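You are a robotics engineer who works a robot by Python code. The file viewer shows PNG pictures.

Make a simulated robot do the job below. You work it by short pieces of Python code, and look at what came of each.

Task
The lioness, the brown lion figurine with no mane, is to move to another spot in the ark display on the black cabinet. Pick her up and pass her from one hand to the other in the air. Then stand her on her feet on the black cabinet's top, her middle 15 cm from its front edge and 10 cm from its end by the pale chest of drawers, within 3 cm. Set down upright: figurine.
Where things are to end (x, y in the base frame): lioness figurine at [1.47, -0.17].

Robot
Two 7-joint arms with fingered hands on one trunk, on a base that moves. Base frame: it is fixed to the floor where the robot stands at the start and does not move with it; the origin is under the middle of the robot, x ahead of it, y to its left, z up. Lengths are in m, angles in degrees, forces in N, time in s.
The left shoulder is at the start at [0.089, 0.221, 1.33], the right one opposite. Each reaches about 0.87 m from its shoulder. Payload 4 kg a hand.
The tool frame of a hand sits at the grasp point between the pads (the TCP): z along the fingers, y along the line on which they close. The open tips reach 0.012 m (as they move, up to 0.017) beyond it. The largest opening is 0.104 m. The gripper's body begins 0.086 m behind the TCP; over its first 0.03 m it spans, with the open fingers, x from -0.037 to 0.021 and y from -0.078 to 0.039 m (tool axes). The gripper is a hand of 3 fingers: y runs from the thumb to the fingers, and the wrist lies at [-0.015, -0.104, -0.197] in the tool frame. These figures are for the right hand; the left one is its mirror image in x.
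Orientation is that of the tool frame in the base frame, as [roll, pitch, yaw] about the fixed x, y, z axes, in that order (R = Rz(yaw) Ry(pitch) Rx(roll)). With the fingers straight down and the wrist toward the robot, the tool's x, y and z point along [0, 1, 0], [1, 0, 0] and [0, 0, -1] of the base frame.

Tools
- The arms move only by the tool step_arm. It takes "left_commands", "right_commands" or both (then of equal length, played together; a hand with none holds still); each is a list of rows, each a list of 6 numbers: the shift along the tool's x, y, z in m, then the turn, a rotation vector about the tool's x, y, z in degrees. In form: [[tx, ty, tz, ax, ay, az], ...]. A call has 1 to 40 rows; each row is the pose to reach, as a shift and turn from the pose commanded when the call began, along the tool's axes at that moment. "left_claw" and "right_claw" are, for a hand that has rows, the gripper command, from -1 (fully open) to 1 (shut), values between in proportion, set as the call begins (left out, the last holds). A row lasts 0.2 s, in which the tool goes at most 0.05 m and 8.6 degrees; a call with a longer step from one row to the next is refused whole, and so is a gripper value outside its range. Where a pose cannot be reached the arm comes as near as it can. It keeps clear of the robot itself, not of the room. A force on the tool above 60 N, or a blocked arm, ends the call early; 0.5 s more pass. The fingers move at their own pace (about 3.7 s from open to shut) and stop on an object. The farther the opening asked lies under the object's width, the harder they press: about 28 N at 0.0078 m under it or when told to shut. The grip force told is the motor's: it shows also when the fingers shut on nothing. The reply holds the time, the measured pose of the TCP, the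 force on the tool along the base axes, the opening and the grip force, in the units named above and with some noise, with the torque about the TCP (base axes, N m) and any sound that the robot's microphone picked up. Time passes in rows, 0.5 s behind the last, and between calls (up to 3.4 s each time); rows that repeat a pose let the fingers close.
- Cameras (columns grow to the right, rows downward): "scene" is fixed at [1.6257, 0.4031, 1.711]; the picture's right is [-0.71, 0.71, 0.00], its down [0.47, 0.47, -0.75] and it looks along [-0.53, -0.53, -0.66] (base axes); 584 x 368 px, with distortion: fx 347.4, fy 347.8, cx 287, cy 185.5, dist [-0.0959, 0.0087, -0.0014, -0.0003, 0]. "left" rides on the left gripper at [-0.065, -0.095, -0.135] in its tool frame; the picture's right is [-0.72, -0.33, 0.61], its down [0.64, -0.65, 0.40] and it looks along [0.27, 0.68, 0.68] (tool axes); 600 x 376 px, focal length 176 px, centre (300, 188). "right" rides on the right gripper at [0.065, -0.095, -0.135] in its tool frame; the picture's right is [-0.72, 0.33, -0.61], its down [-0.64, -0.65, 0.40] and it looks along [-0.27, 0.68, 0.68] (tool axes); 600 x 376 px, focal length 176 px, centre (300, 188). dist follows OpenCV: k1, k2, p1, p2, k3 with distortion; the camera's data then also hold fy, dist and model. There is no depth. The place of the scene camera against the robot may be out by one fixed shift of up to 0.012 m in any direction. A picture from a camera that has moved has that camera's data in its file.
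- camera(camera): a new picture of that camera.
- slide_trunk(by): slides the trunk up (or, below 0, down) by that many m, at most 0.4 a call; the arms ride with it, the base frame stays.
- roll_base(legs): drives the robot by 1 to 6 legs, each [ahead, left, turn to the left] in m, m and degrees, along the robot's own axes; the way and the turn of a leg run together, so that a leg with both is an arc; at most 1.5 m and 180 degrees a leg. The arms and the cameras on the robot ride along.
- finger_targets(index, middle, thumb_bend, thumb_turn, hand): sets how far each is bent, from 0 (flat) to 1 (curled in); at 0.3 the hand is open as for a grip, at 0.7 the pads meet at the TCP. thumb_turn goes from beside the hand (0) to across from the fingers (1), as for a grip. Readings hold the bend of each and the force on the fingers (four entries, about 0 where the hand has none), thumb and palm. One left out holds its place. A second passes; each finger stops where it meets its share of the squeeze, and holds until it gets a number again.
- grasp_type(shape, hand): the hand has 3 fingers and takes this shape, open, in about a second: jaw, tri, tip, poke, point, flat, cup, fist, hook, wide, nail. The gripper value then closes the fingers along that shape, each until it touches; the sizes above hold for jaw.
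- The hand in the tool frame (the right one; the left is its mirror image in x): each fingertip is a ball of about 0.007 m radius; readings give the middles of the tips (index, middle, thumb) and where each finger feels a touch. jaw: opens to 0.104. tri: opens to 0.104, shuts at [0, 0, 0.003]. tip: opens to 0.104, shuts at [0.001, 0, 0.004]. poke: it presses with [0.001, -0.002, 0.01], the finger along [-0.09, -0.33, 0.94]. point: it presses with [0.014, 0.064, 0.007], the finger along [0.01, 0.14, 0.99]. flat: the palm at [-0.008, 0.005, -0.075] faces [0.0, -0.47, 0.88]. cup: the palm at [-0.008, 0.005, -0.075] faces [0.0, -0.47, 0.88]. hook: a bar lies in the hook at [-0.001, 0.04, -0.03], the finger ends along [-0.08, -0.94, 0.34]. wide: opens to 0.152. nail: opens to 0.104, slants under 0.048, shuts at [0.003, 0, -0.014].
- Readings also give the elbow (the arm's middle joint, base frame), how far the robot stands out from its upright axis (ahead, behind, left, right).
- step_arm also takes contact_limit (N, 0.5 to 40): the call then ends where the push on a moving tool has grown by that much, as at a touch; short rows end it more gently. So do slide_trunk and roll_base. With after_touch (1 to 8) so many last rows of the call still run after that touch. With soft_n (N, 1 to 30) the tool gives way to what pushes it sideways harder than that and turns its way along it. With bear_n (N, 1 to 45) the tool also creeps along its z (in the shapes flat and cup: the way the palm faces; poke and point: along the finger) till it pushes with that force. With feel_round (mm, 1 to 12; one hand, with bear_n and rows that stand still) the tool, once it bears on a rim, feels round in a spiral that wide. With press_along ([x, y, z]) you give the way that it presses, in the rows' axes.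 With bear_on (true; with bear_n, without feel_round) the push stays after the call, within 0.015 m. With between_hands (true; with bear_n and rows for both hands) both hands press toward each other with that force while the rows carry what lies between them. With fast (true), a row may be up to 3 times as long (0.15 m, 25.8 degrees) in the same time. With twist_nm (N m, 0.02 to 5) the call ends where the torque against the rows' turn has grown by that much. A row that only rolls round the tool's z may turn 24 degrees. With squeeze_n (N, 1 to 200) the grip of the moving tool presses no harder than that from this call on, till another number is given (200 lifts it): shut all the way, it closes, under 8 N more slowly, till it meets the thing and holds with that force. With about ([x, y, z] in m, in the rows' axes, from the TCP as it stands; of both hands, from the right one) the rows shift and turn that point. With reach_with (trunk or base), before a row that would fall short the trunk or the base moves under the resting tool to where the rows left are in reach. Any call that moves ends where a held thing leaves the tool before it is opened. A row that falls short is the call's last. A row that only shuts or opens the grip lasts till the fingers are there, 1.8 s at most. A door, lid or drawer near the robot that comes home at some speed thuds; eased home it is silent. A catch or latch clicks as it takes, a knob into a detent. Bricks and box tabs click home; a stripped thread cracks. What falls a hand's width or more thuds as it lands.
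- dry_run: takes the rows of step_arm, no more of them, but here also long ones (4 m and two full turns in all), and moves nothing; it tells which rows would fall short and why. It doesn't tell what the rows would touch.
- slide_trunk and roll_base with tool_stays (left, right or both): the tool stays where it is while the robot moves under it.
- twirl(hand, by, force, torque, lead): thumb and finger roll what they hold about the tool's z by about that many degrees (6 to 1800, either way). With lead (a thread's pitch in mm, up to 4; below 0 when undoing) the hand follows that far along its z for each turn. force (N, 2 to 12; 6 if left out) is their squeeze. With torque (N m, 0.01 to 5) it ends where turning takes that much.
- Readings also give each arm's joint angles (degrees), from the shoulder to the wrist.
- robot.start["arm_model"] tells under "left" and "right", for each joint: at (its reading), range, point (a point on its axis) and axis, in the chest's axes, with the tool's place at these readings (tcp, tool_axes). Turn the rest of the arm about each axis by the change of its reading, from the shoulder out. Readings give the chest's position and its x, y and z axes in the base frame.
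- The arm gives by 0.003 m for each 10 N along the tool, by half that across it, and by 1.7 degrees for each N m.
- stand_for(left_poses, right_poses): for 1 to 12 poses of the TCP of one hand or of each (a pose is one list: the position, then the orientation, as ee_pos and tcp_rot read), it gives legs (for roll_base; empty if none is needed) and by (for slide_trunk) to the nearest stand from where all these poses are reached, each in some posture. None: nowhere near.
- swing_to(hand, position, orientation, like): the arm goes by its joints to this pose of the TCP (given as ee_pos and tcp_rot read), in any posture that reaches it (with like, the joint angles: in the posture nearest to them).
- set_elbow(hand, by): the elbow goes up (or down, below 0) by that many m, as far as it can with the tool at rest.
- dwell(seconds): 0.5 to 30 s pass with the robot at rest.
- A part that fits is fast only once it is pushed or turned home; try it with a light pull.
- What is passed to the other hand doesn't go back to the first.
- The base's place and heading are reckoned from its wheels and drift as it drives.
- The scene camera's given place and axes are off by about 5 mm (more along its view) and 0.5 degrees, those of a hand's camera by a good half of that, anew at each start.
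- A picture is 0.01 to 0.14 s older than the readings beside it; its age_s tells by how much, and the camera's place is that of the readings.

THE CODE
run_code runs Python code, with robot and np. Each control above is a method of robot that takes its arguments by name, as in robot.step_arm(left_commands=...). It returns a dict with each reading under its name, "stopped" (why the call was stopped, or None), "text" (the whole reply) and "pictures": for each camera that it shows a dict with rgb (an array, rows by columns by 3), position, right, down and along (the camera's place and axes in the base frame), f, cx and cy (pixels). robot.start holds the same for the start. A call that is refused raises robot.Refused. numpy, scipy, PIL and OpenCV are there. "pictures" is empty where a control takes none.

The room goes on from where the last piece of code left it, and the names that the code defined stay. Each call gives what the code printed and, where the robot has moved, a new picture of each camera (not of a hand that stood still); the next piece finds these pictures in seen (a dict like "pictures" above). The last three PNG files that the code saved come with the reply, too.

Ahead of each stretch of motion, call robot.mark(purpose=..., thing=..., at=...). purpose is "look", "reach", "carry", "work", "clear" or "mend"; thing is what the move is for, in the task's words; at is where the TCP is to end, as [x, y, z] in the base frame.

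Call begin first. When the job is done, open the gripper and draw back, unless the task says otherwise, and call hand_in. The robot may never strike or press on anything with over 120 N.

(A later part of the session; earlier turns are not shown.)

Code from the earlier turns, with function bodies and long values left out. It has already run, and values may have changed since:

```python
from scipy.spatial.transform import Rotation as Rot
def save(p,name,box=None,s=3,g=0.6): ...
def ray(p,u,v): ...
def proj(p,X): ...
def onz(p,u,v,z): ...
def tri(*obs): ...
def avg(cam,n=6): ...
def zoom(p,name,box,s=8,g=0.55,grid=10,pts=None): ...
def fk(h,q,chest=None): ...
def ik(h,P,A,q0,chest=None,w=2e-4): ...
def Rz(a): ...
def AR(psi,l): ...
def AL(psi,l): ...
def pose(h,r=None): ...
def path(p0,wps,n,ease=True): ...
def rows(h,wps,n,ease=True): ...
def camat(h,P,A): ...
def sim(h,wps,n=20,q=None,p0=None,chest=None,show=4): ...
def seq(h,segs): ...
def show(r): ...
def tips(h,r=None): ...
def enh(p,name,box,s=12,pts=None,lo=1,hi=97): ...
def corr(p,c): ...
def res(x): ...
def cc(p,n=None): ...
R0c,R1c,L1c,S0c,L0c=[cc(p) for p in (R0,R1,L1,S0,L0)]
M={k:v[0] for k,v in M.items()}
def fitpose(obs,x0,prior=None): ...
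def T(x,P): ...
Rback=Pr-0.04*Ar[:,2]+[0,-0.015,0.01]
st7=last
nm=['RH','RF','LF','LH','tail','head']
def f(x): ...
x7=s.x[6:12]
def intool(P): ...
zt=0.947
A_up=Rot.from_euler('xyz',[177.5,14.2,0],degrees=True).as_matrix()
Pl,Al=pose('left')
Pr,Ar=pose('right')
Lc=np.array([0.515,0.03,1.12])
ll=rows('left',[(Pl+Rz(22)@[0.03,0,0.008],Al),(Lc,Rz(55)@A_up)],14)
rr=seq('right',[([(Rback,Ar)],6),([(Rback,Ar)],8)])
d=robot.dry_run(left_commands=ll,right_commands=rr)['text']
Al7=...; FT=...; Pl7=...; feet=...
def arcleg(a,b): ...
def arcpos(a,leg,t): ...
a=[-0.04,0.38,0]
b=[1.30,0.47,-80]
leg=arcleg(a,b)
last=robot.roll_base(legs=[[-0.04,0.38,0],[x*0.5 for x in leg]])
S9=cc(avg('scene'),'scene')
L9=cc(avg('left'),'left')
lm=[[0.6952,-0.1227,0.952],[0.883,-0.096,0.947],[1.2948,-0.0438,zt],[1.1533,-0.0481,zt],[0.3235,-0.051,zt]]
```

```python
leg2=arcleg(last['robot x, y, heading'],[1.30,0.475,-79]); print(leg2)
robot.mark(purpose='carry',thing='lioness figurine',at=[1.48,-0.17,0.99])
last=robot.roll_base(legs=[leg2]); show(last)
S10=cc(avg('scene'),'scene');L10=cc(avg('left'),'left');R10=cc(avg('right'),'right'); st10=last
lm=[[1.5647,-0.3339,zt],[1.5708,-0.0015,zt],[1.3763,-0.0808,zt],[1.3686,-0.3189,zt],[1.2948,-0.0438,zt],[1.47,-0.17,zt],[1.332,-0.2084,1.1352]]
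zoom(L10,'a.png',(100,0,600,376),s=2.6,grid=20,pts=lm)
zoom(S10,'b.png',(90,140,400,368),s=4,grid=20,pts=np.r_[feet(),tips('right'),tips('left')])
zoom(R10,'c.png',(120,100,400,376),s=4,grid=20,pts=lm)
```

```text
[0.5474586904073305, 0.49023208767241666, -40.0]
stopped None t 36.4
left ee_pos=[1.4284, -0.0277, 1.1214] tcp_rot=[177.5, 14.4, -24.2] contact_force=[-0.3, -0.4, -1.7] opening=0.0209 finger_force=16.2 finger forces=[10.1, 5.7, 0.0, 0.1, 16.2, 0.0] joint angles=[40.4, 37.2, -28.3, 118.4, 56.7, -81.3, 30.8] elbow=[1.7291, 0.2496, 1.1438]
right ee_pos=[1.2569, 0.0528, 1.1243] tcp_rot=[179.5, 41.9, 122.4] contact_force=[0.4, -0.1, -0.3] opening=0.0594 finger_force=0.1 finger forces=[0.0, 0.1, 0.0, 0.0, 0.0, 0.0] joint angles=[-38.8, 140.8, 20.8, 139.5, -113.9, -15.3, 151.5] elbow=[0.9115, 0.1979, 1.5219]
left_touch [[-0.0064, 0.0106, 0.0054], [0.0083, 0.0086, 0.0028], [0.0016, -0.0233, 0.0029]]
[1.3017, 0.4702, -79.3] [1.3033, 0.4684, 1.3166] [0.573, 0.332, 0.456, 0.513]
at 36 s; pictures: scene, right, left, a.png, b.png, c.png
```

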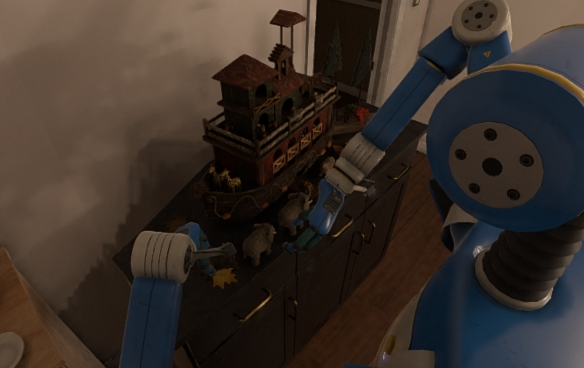

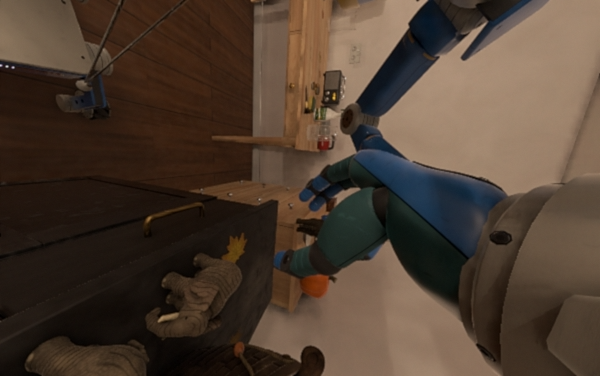

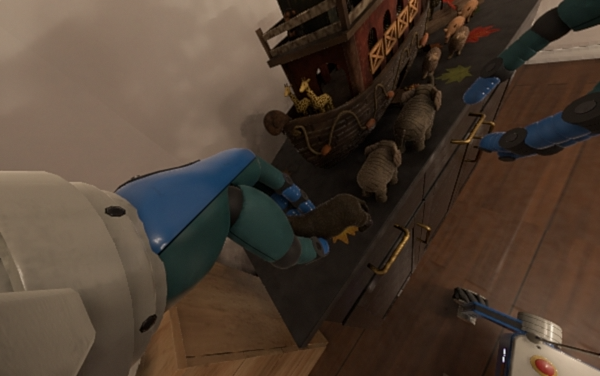

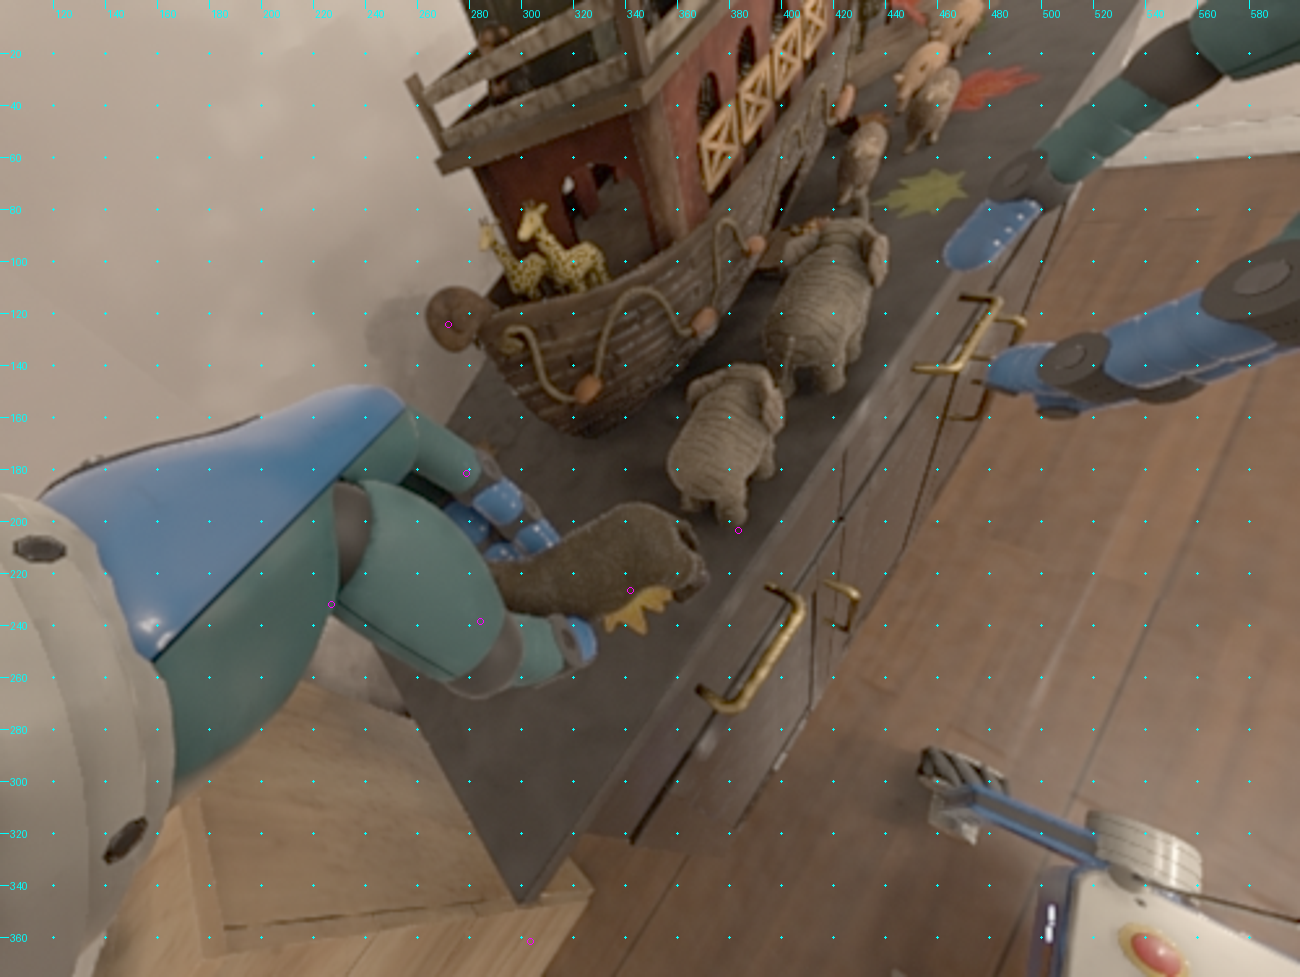

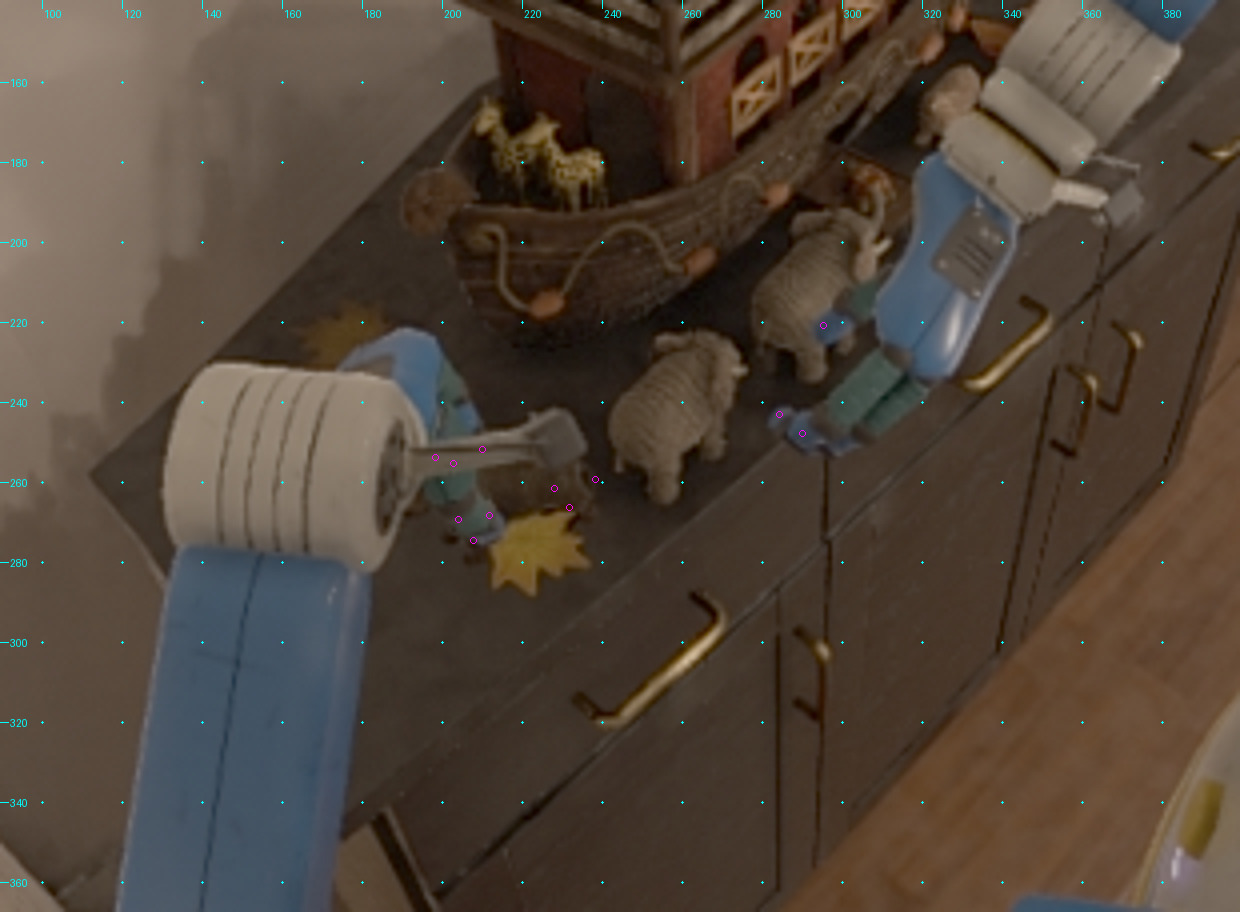

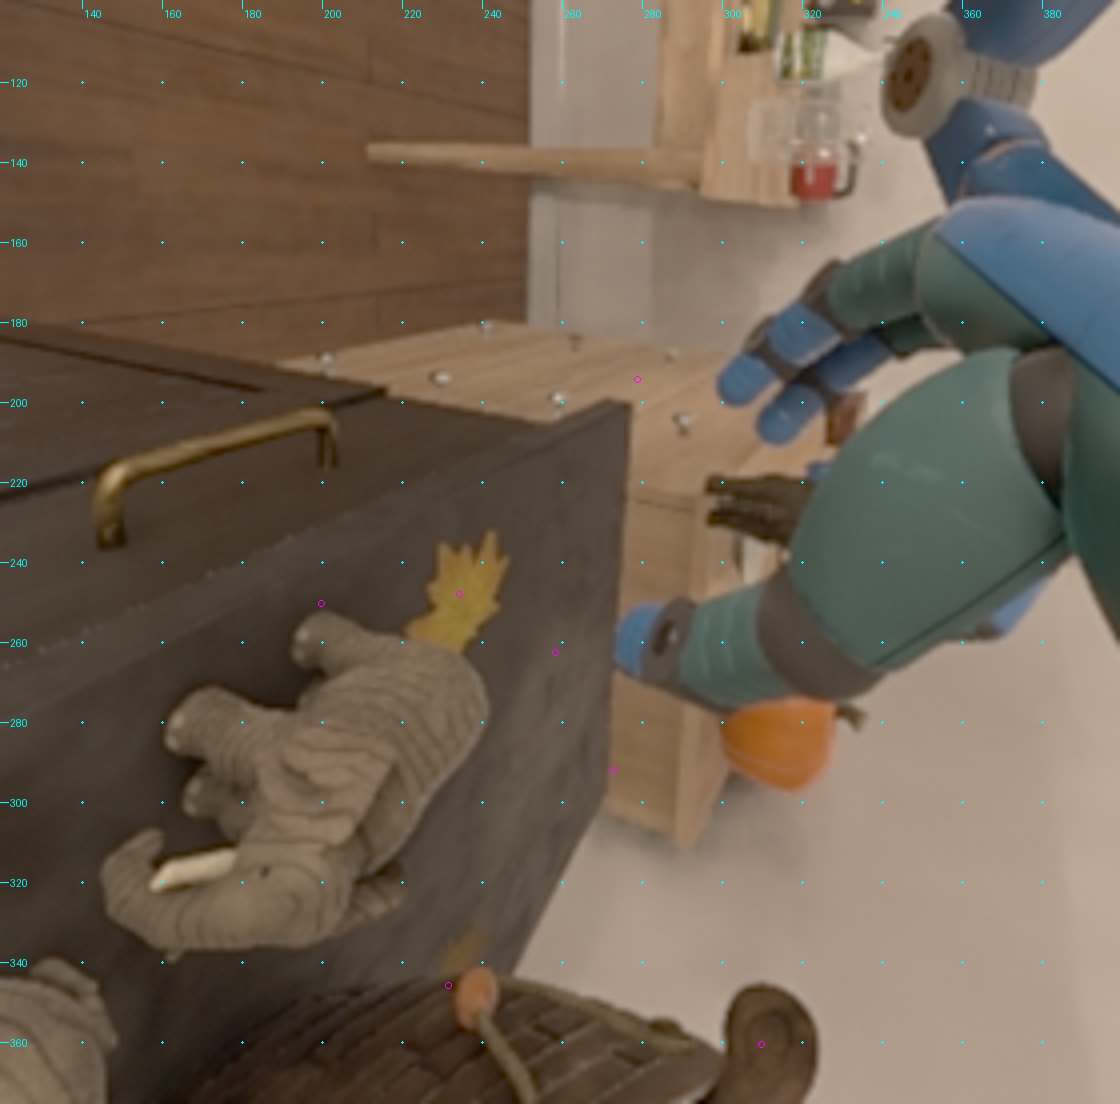

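```python
Cn,e=tri((L10,298,346.3),(R10,277,200.5)); print('corner',Cn,e)
print('leaf tip',tri((L10,347.5,242.5),(R10,242,232.5)),tri((L10,347.5,242.5),(S10,222.5,288.5)),'scroll',tri((L10,274.5,122),(R10,311.5,360)),tri((L10,274.5,122),(S10,197,190)))
for z in [0.94,0.947]:
    c=onz(L10,298,346.3,z); e1=onz(L10,243,252,z); f1=onz(L10,440,139,z)
    print(z,'L corner',c,'end',e1,'front',f1,'| R corner',onz(R10,277,200.5,z),onz(R10,271,297,z),onz(R10,120,277,z),'| S',onz(S0c,173.5,346,z),onz(S0c,112,258.5,z),onz(S0c,222.5,288.5,z),onz(L10,347.5,242.5,z))
enh(L10,'a.png',(230,200,420,370),s=6,hi=80)
enh(S0c,'b.png',(150,300,230,368),s=12,hi=85)
```

```text
corner [ 1.5671 -0.0204  0.9438] [0.0003, 0.0003]
leaf tip (array([ 1.3958, -0.053 ,  0.9501]), [0.0004, 0.0004]) (array([ 1.3915, -0.0683,  0.9138]), [0.0013, 0.0013]) scroll (array([ 1.3287, -0.2012,  1.1382]), [0.0001, 0.0001]) (array([ 1.33  , -0.2031,  1.1372]), [0.002, 0.002])
0.94 L corner [ 1.5686 -0.0213  0.94  ] end [ 1.5609 -0.2442  0.94  ] front [ 1.1024 -0.0326  0.94  ] | R corner [ 1.5748 -0.023   0.94  ] [ 1.5665 -0.3571  0.94  ] [ 1.1998 -0.0289  0.94  ] | S [ 1.5719 -0.0131  0.94  ] [ 1.5637 -0.3449  0.94  ] [ 1.3999 -0.0539  0.94  ] [ 1.3944 -0.0567  0.94  ]
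0.947 L corner [ 1.5659 -0.0192  0.947 ] end [ 1.5584 -0.2373  0.947 ] front [ 1.1097 -0.0302  0.947 ] | R corner [ 1.5608 -0.0188  0.947 ] [ 1.5528 -0.3431  0.947 ] [ 1.1969 -0.0246  0.947 ] | S [ 1.5724 -0.0093  0.947 ] [ 1.5642 -0.3381  0.947 ] [ 1.402  -0.0498  0.947 ] [ 1.3955 -0.0538  0.947 ]
at 36 s; pictures: a.png, b.png
```

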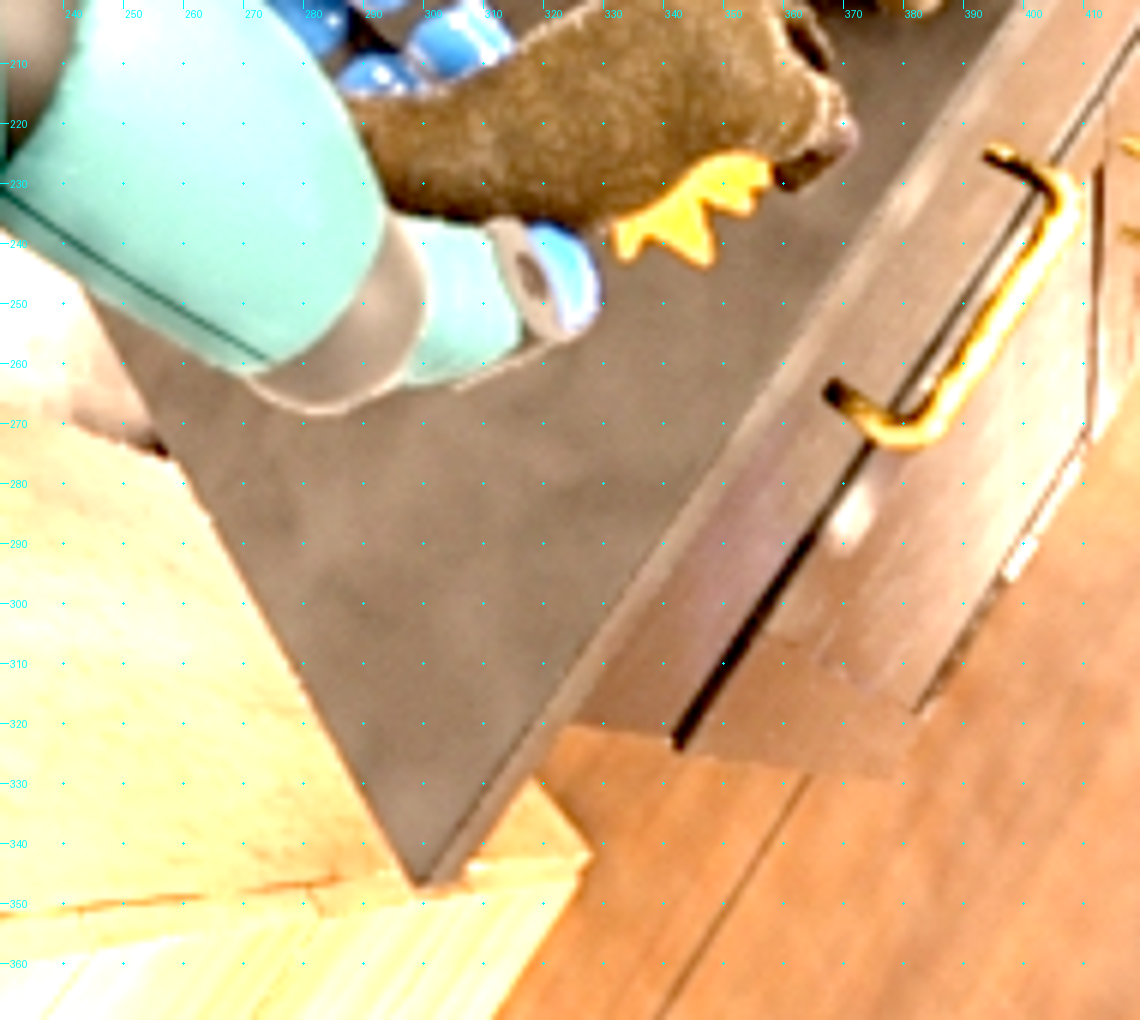

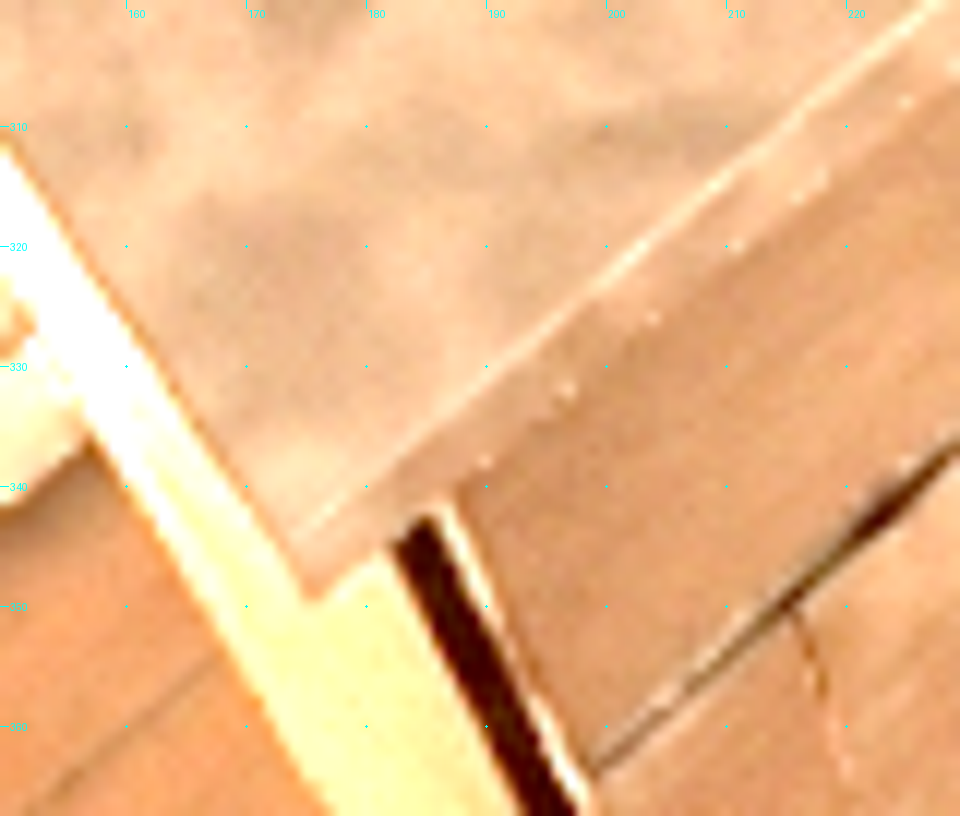

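```python
mid_t=(T(x7,[0.488,-0.2345,1.012])-Pl7)@Al7
A_p=Rz(-20)@A_up
Pp=np.array([1.464,-0.173,0])-A_p@mid_t; Pp[2]=0.9895; print(Pp,(Pp+FT@A_p.T))
ll=rows('left',[(Pp+[-0.004,0.015,0.055],A_p),(Pp+[0,0,0.013],A_p)],14)
d=robot.dry_run(left_commands=ll+rows('left',[(Pp-[0,0,0.01],A_p)],1))['text']; print(d)
if d.startswith('every'):
    robot.mark(purpose='carry',thing='lioness figurine',at=[float(x) for x in Pp])
    last=robot.step_arm(left_commands=ll); show(last)
    S11=cc(avg('scene'),'scene');L11=cc(avg('left'),'left');R11=cc(avg('right'),'right'); st11=last
    zoom(L11,'a.png',(270,170,400,280),s=8,pts=feet())
    zoom(R11,'b.png',(230,220,330,310),s=10,pts=feet())
    zoom(S11,'c.png',(110,210,230,320),s=8,pts=feet())
```

```text
[ 1.4766 -0.1818  0.9895] [[ 1.437  -0.1747  0.9467]
 [ 1.4885 -0.1924  0.9458]
 [ 1.4897 -0.1749  0.9465]
 [ 1.4378 -0.1583  0.9475]
 [ 1.4187 -0.1603  0.9536]
 [ 1.4948 -0.18    1.0192]]
every row is in reach
left fingertips at the last pose, as now bent (base frame): [[1.464, -0.194, 0.976], [1.48, -0.198, 0.973], [1.484, -0.157, 0.975]]
stopped None t 39.6
left ee_pos=[1.4764, -0.181, 1.002] tcp_rot=[177.6, 14.2, -20.1] contact_force=[-0.4, 0.9, -1.3] opening=0.0209 finger_force=15.9 finger forces=[10.0, 5.8, 0.0, 0.0, 16.2, 0.1] joint angles=[46.0, 27.1, -32.2, 75.7, 56.3, -61.3, 7.1] elbow=[1.6752, 0.2082, 1.1423]
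right ee_pos=[1.2564, 0.0531, 1.1243] tcp_rot=[179.7, 42.0, 122.6] contact_force=[0.1, 0.9, -0.5] opening=0.0594 finger_force=0.0 finger forces=[0.1, 0.1, 0.1, 0.0, 0.0, 0.1] joint angles=[-38.7, 140.7, 20.8, 139.6, -113.9, -15.2, 151.4] elbow=[0.9104, 0.2017, 1.518]
left_touch [[-0.0062, 0.0115, 0.006], [0.009, 0.0087, 0.0034], [0.0011, -0.0224, 0.0029]]
[1.3017, 0.4702, -79.3] [1.3027, 0.4688, 1.3174] [0.732, 0.332, 0.401, 0.514]
at 40 s; pictures: scene, left, a.png, b.png, c.png
```

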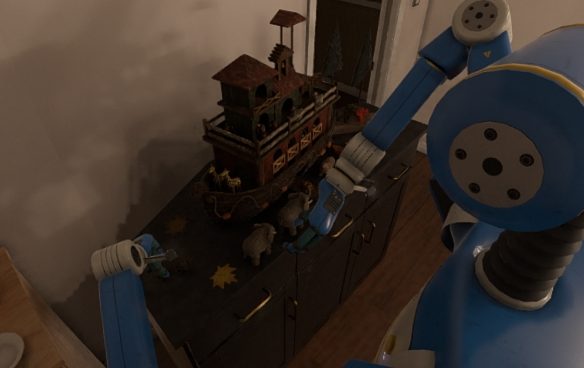

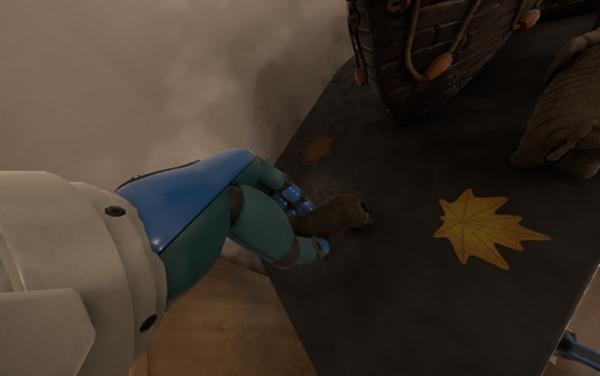

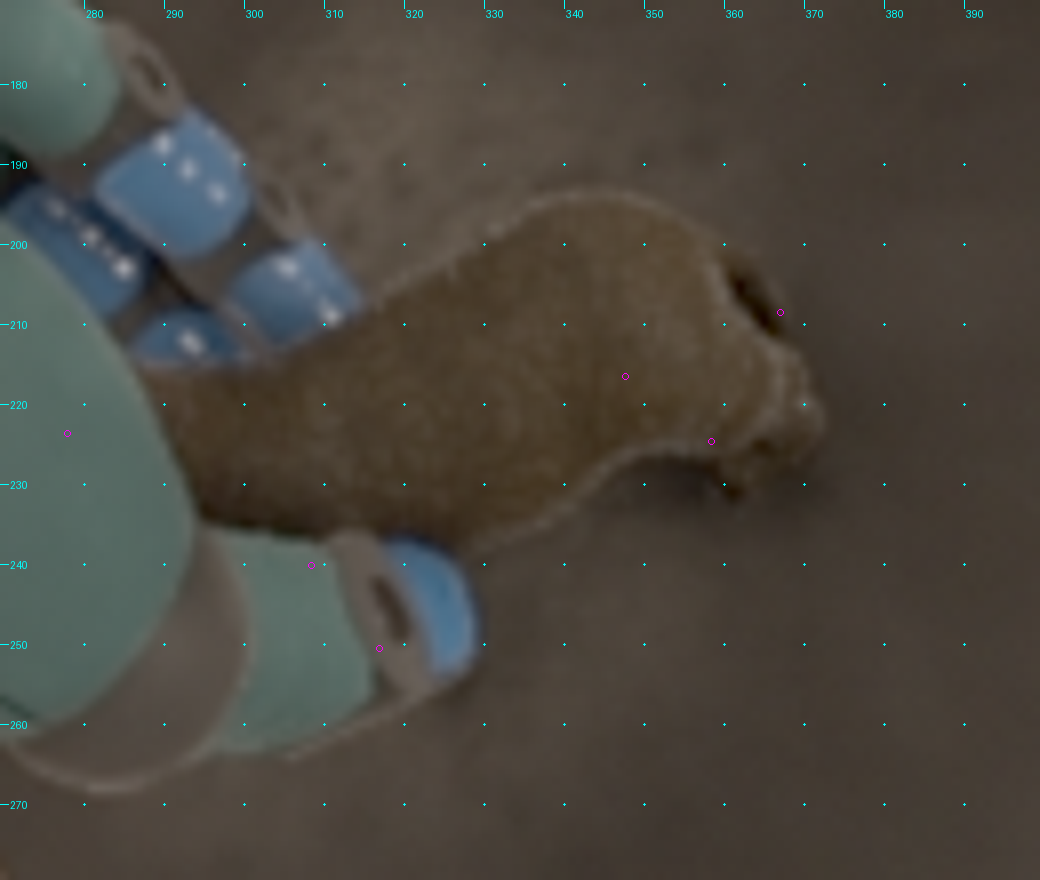

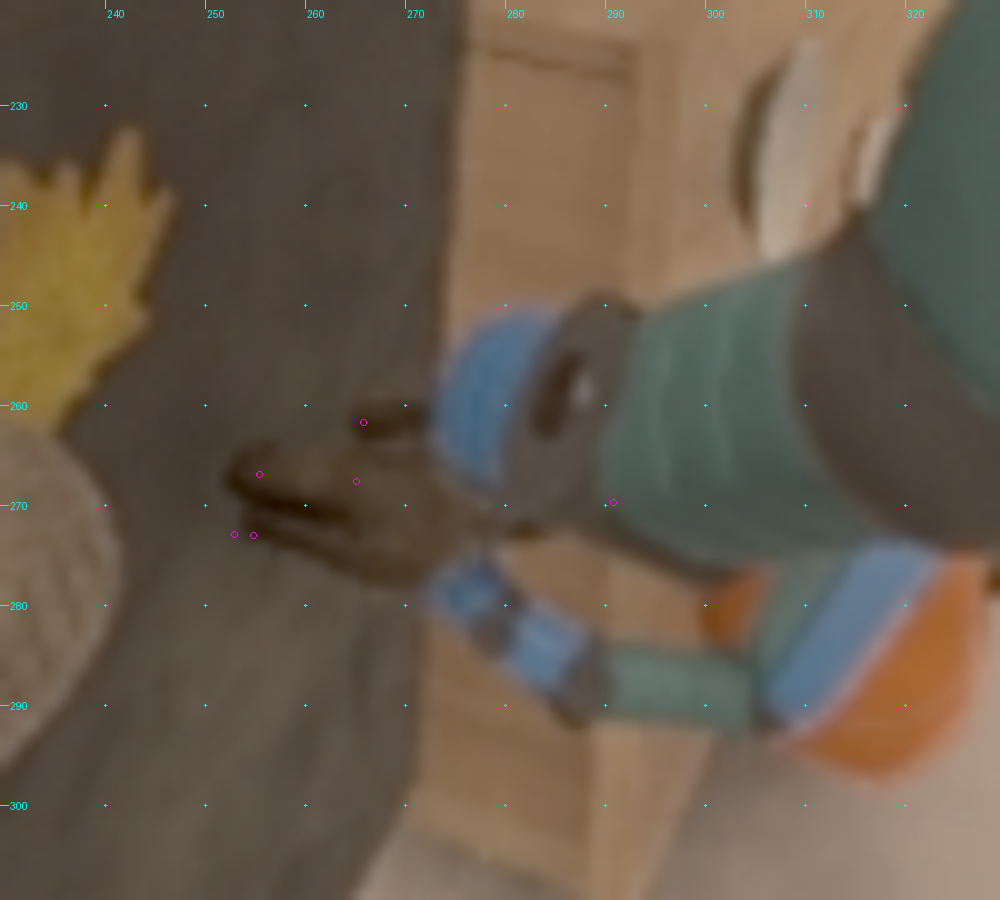

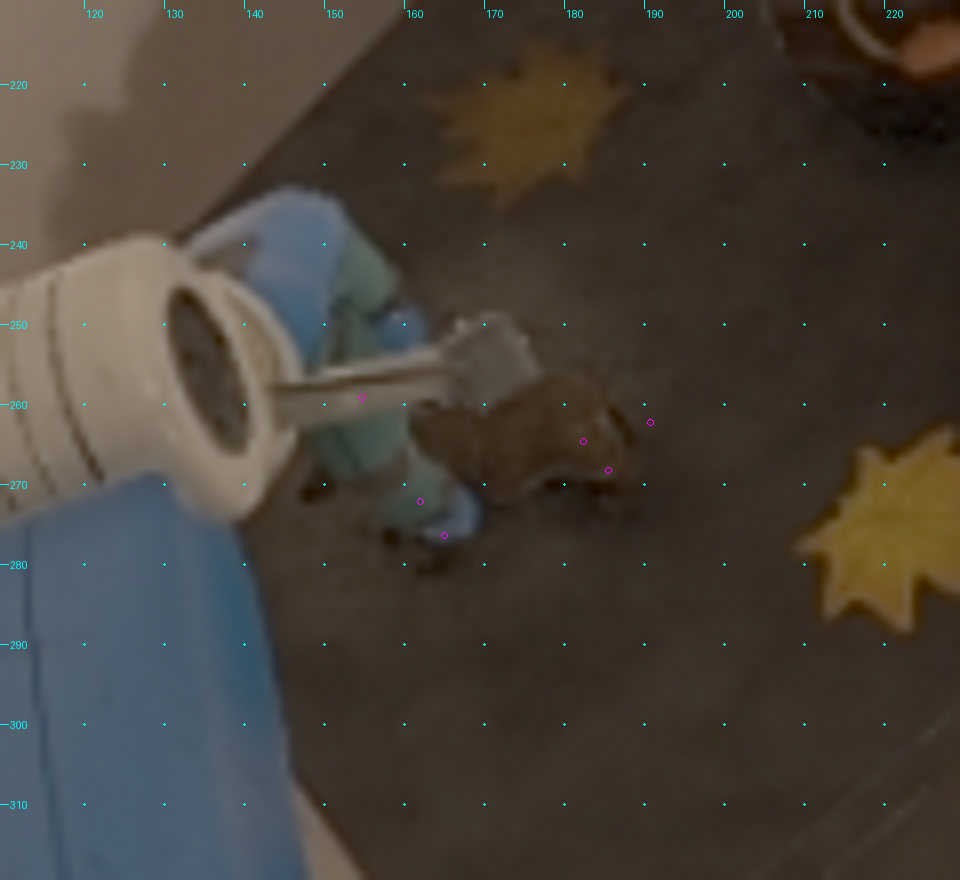

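```python
ll=rows('left',[(Pp-[0,0,0.008],A_p)],16,ease=False)
last=robot.step_arm(left_commands=ll,contact_limit=3); show(last); print(last['left_moment'])
cs=[robot.camera(camera='left') for i in range(6)]
print([c.get('left_contact_force') for c in cs])
S12=cc(avg('scene'),'scene');L12=cc(avg('left'),'left');R12=cc(avg('right'),'right'); st12=last
print(feet())
zoom(L12,'a.png',(270,170,400,280),s=8,pts=feet())
zoom(R12,'b.png',(230,220,330,310),s=10,pts=feet())
zoom(S12,'c.png',(110,210,230,320),s=8,pts=feet())
```

```text
stopped stopped in row 9 (left hand): the force on the tool changed by as much as was asked; the commanded pose now lies on the row's line, as far along as the tool got t 42.0
left ee_pos=[1.4772, -0.1834, 0.9953] tcp_rot=[177.6, 14.3, -19.9] contact_force=[-0.2, -0.5, 0.4] opening=0.0201 finger_force=15.8 finger forces=[10.0, 5.9, 0.0, 0.0, 15.5, 0.0] joint angles=[46.0, 26.6, -32.4, 74.2, 56.3, -60.4, 6.2] elbow=[1.6753, 0.209, 1.1432]
right ee_pos=[1.2558, 0.0517, 1.125] tcp_rot=[179.7, 42.0, 122.6] contact_force=[-0.8, 0.7, -0.3] opening=0.0594 finger_force=0.1 finger forces=[0.1, 0.0, 0.0, 0.0, 0.0, 0.1] joint angles=[-38.8, 140.7, 20.8, 139.5, -113.9, -15.3, 151.5] elbow=[0.9101, 0.1997, 1.5204]
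left_touch [[-0.0052, 0.0104, 0.0063], [0.009, 0.0088, 0.0028], [0.0003, -0.023, 0.0035]]
[1.3017, 0.4702, -79.3] [1.3025, 0.4692, 1.3174] [0.734, 0.332, 0.398, 0.514]
[-0.01, 0.04, -0.02]
[None, None, None, None, None, None]
[[ 1.4376 -0.1762  0.9525]
 [ 1.4891 -0.1939  0.9516]
 [ 1.4903 -0.1764  0.9523]
 [ 1.4384 -0.1599  0.9534]
 [ 1.4193 -0.1619  0.9595]
 [ 1.4955 -0.1816  1.025 ]]
at 42 s; pictures: scene, left, a.png, b.png, c.png
```

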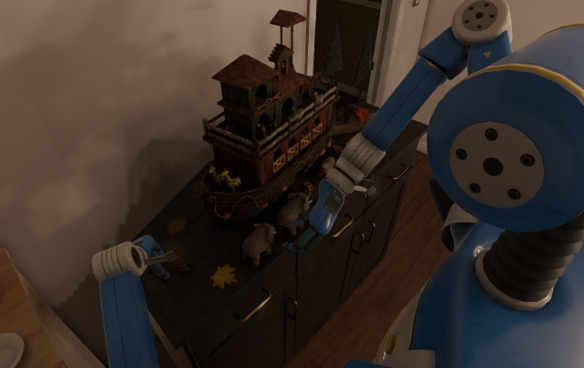

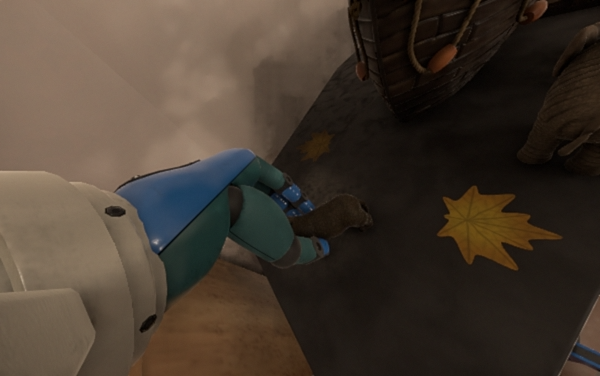

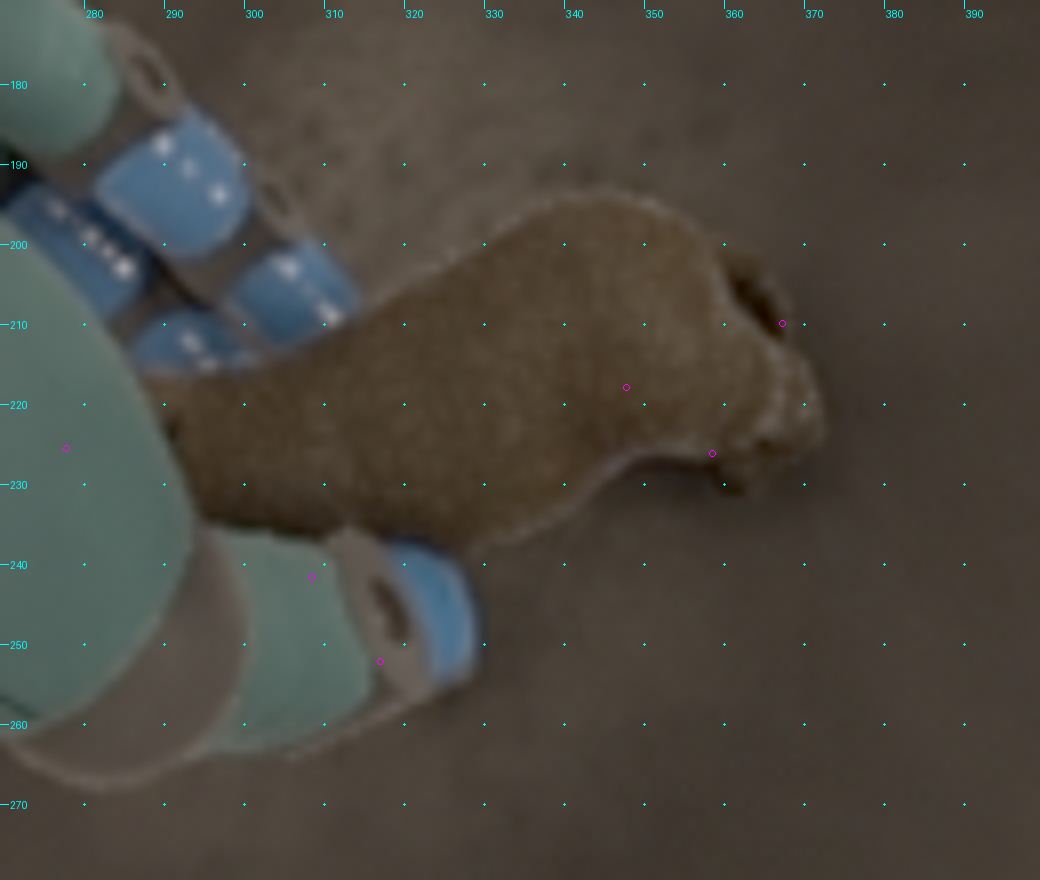

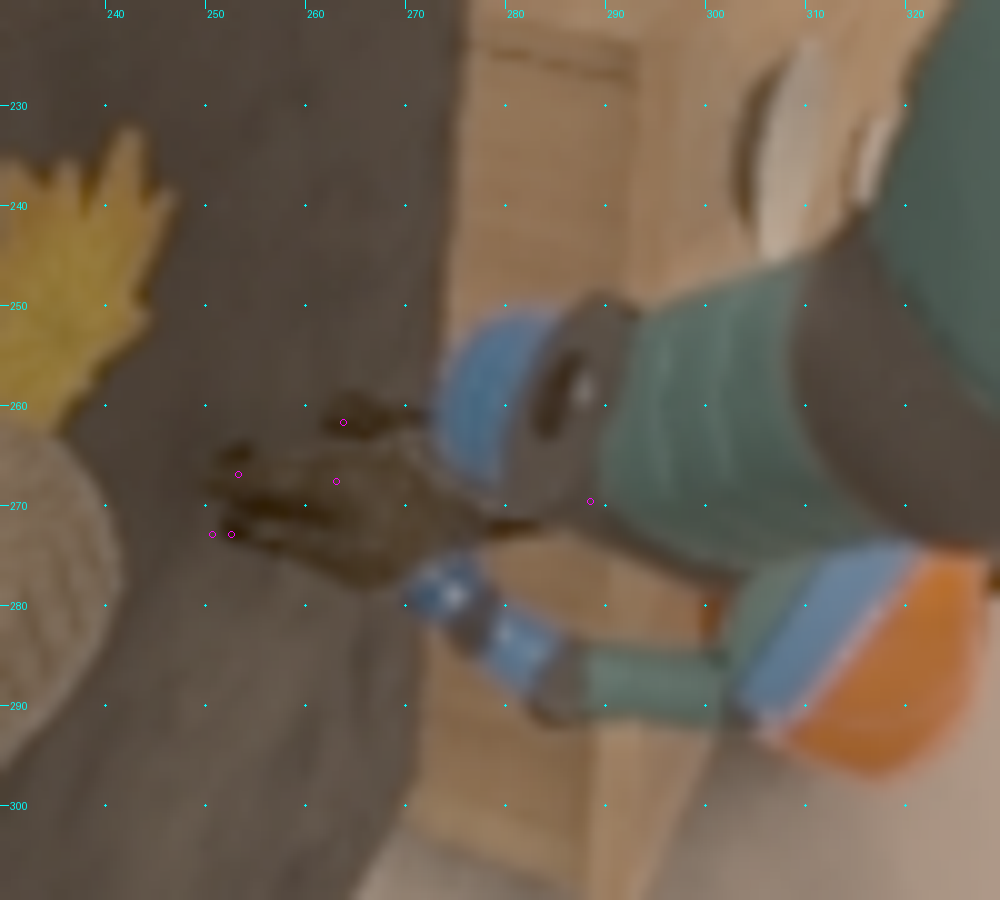

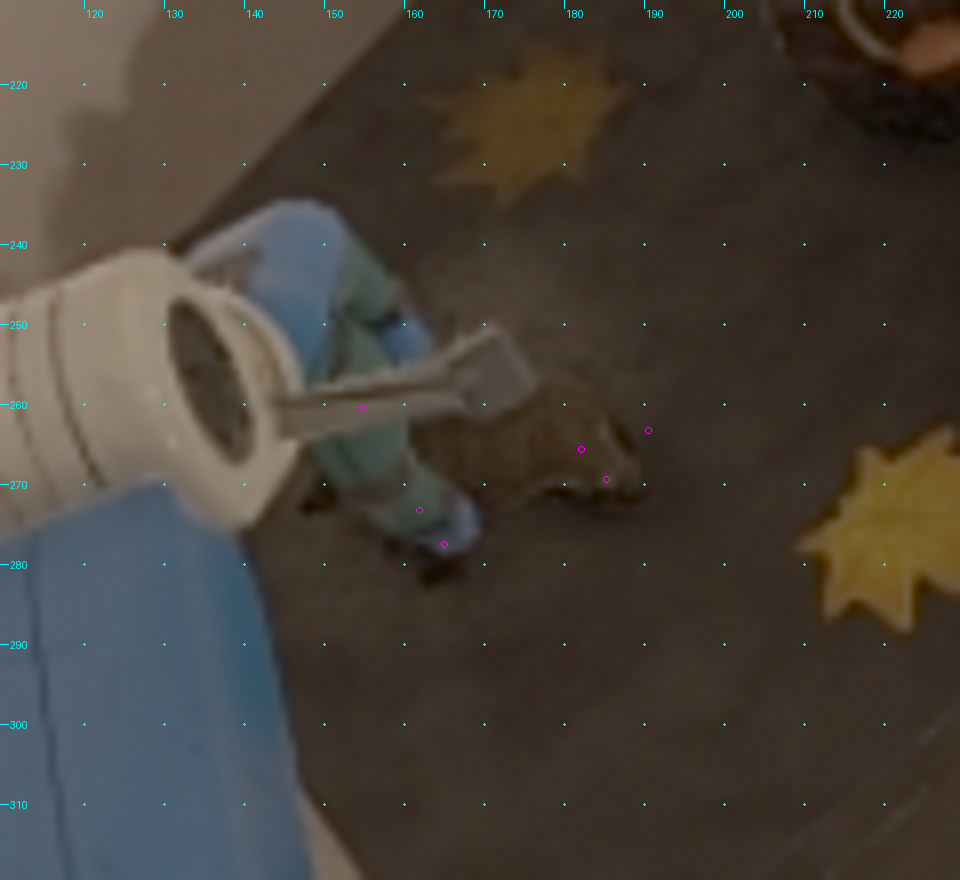

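```python
last=robot.dwell(seconds=0.8); mf=last.get('left_mean force',last['left_contact_force']); print(mf,last['left_moment'])
Pq,Aq=pose('left'); Lup=Pq-0.085*Aq[:,2]; Lend=np.array([1.60,0.03,1.15])
if mf[2]>-0.35:
    robot.mark(purpose='clear',thing='lioness figurine',at=[float(x) for x in Lend])
    last=robot.step_arm(left_commands=[[0]*6],left_claw=-0.45); show(last)
    S13=cc(avg('scene'),'scene');L13=cc(avg('left'),'left');R13=cc(avg('right'),'right')
    zoom(L13,'a.png',(270,170,400,280),s=8,pts=feet())
    zoom(R13,'b.png',(230,220,330,310),s=10,pts=feet())
    zoom(S13,'c.png',(110,210,230,320),s=8,pts=feet())
```

```text
[-0.11, 0.05, -0.29] [0.0, 0.03, 0.02]
stopped None t 44.0
left ee_pos=[1.4755, -0.1825, 0.9952] tcp_rot=[177.6, 14.2, -19.9] contact_force=[-0.4, 1.0, -0.2] opening=0.0756 finger_force=0.0 finger forces=[0.0, 0.0, 0.1, 0.0, 0.0, 0.0] joint angles=[46.0, 26.5, -32.4, 74.2, 56.3, -60.4, 6.2] elbow=[1.6771, 0.2027, 1.1415]
right ee_pos=[1.2559, 0.0519, 1.1251] tcp_rot=[179.7, 42.0, 122.6] contact_force=[-0.5, 0.3, 0.0] opening=0.0594 finger_force=0.1 finger forces=[0.0, 0.1, 0.0, 0.0, 0.1, 0.0] joint angles=[-38.7, 140.7, 20.8, 139.6, -113.9, -15.3, 151.4] elbow=[0.9101, 0.1997, 1.5204]
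[1.3017, 0.4702, -79.3] [1.3027, 0.4692, 1.3174] [0.752, 0.332, 0.398, 0.514]
at 44 s; pictures: scene, left, a.png, b.png, c.png
```

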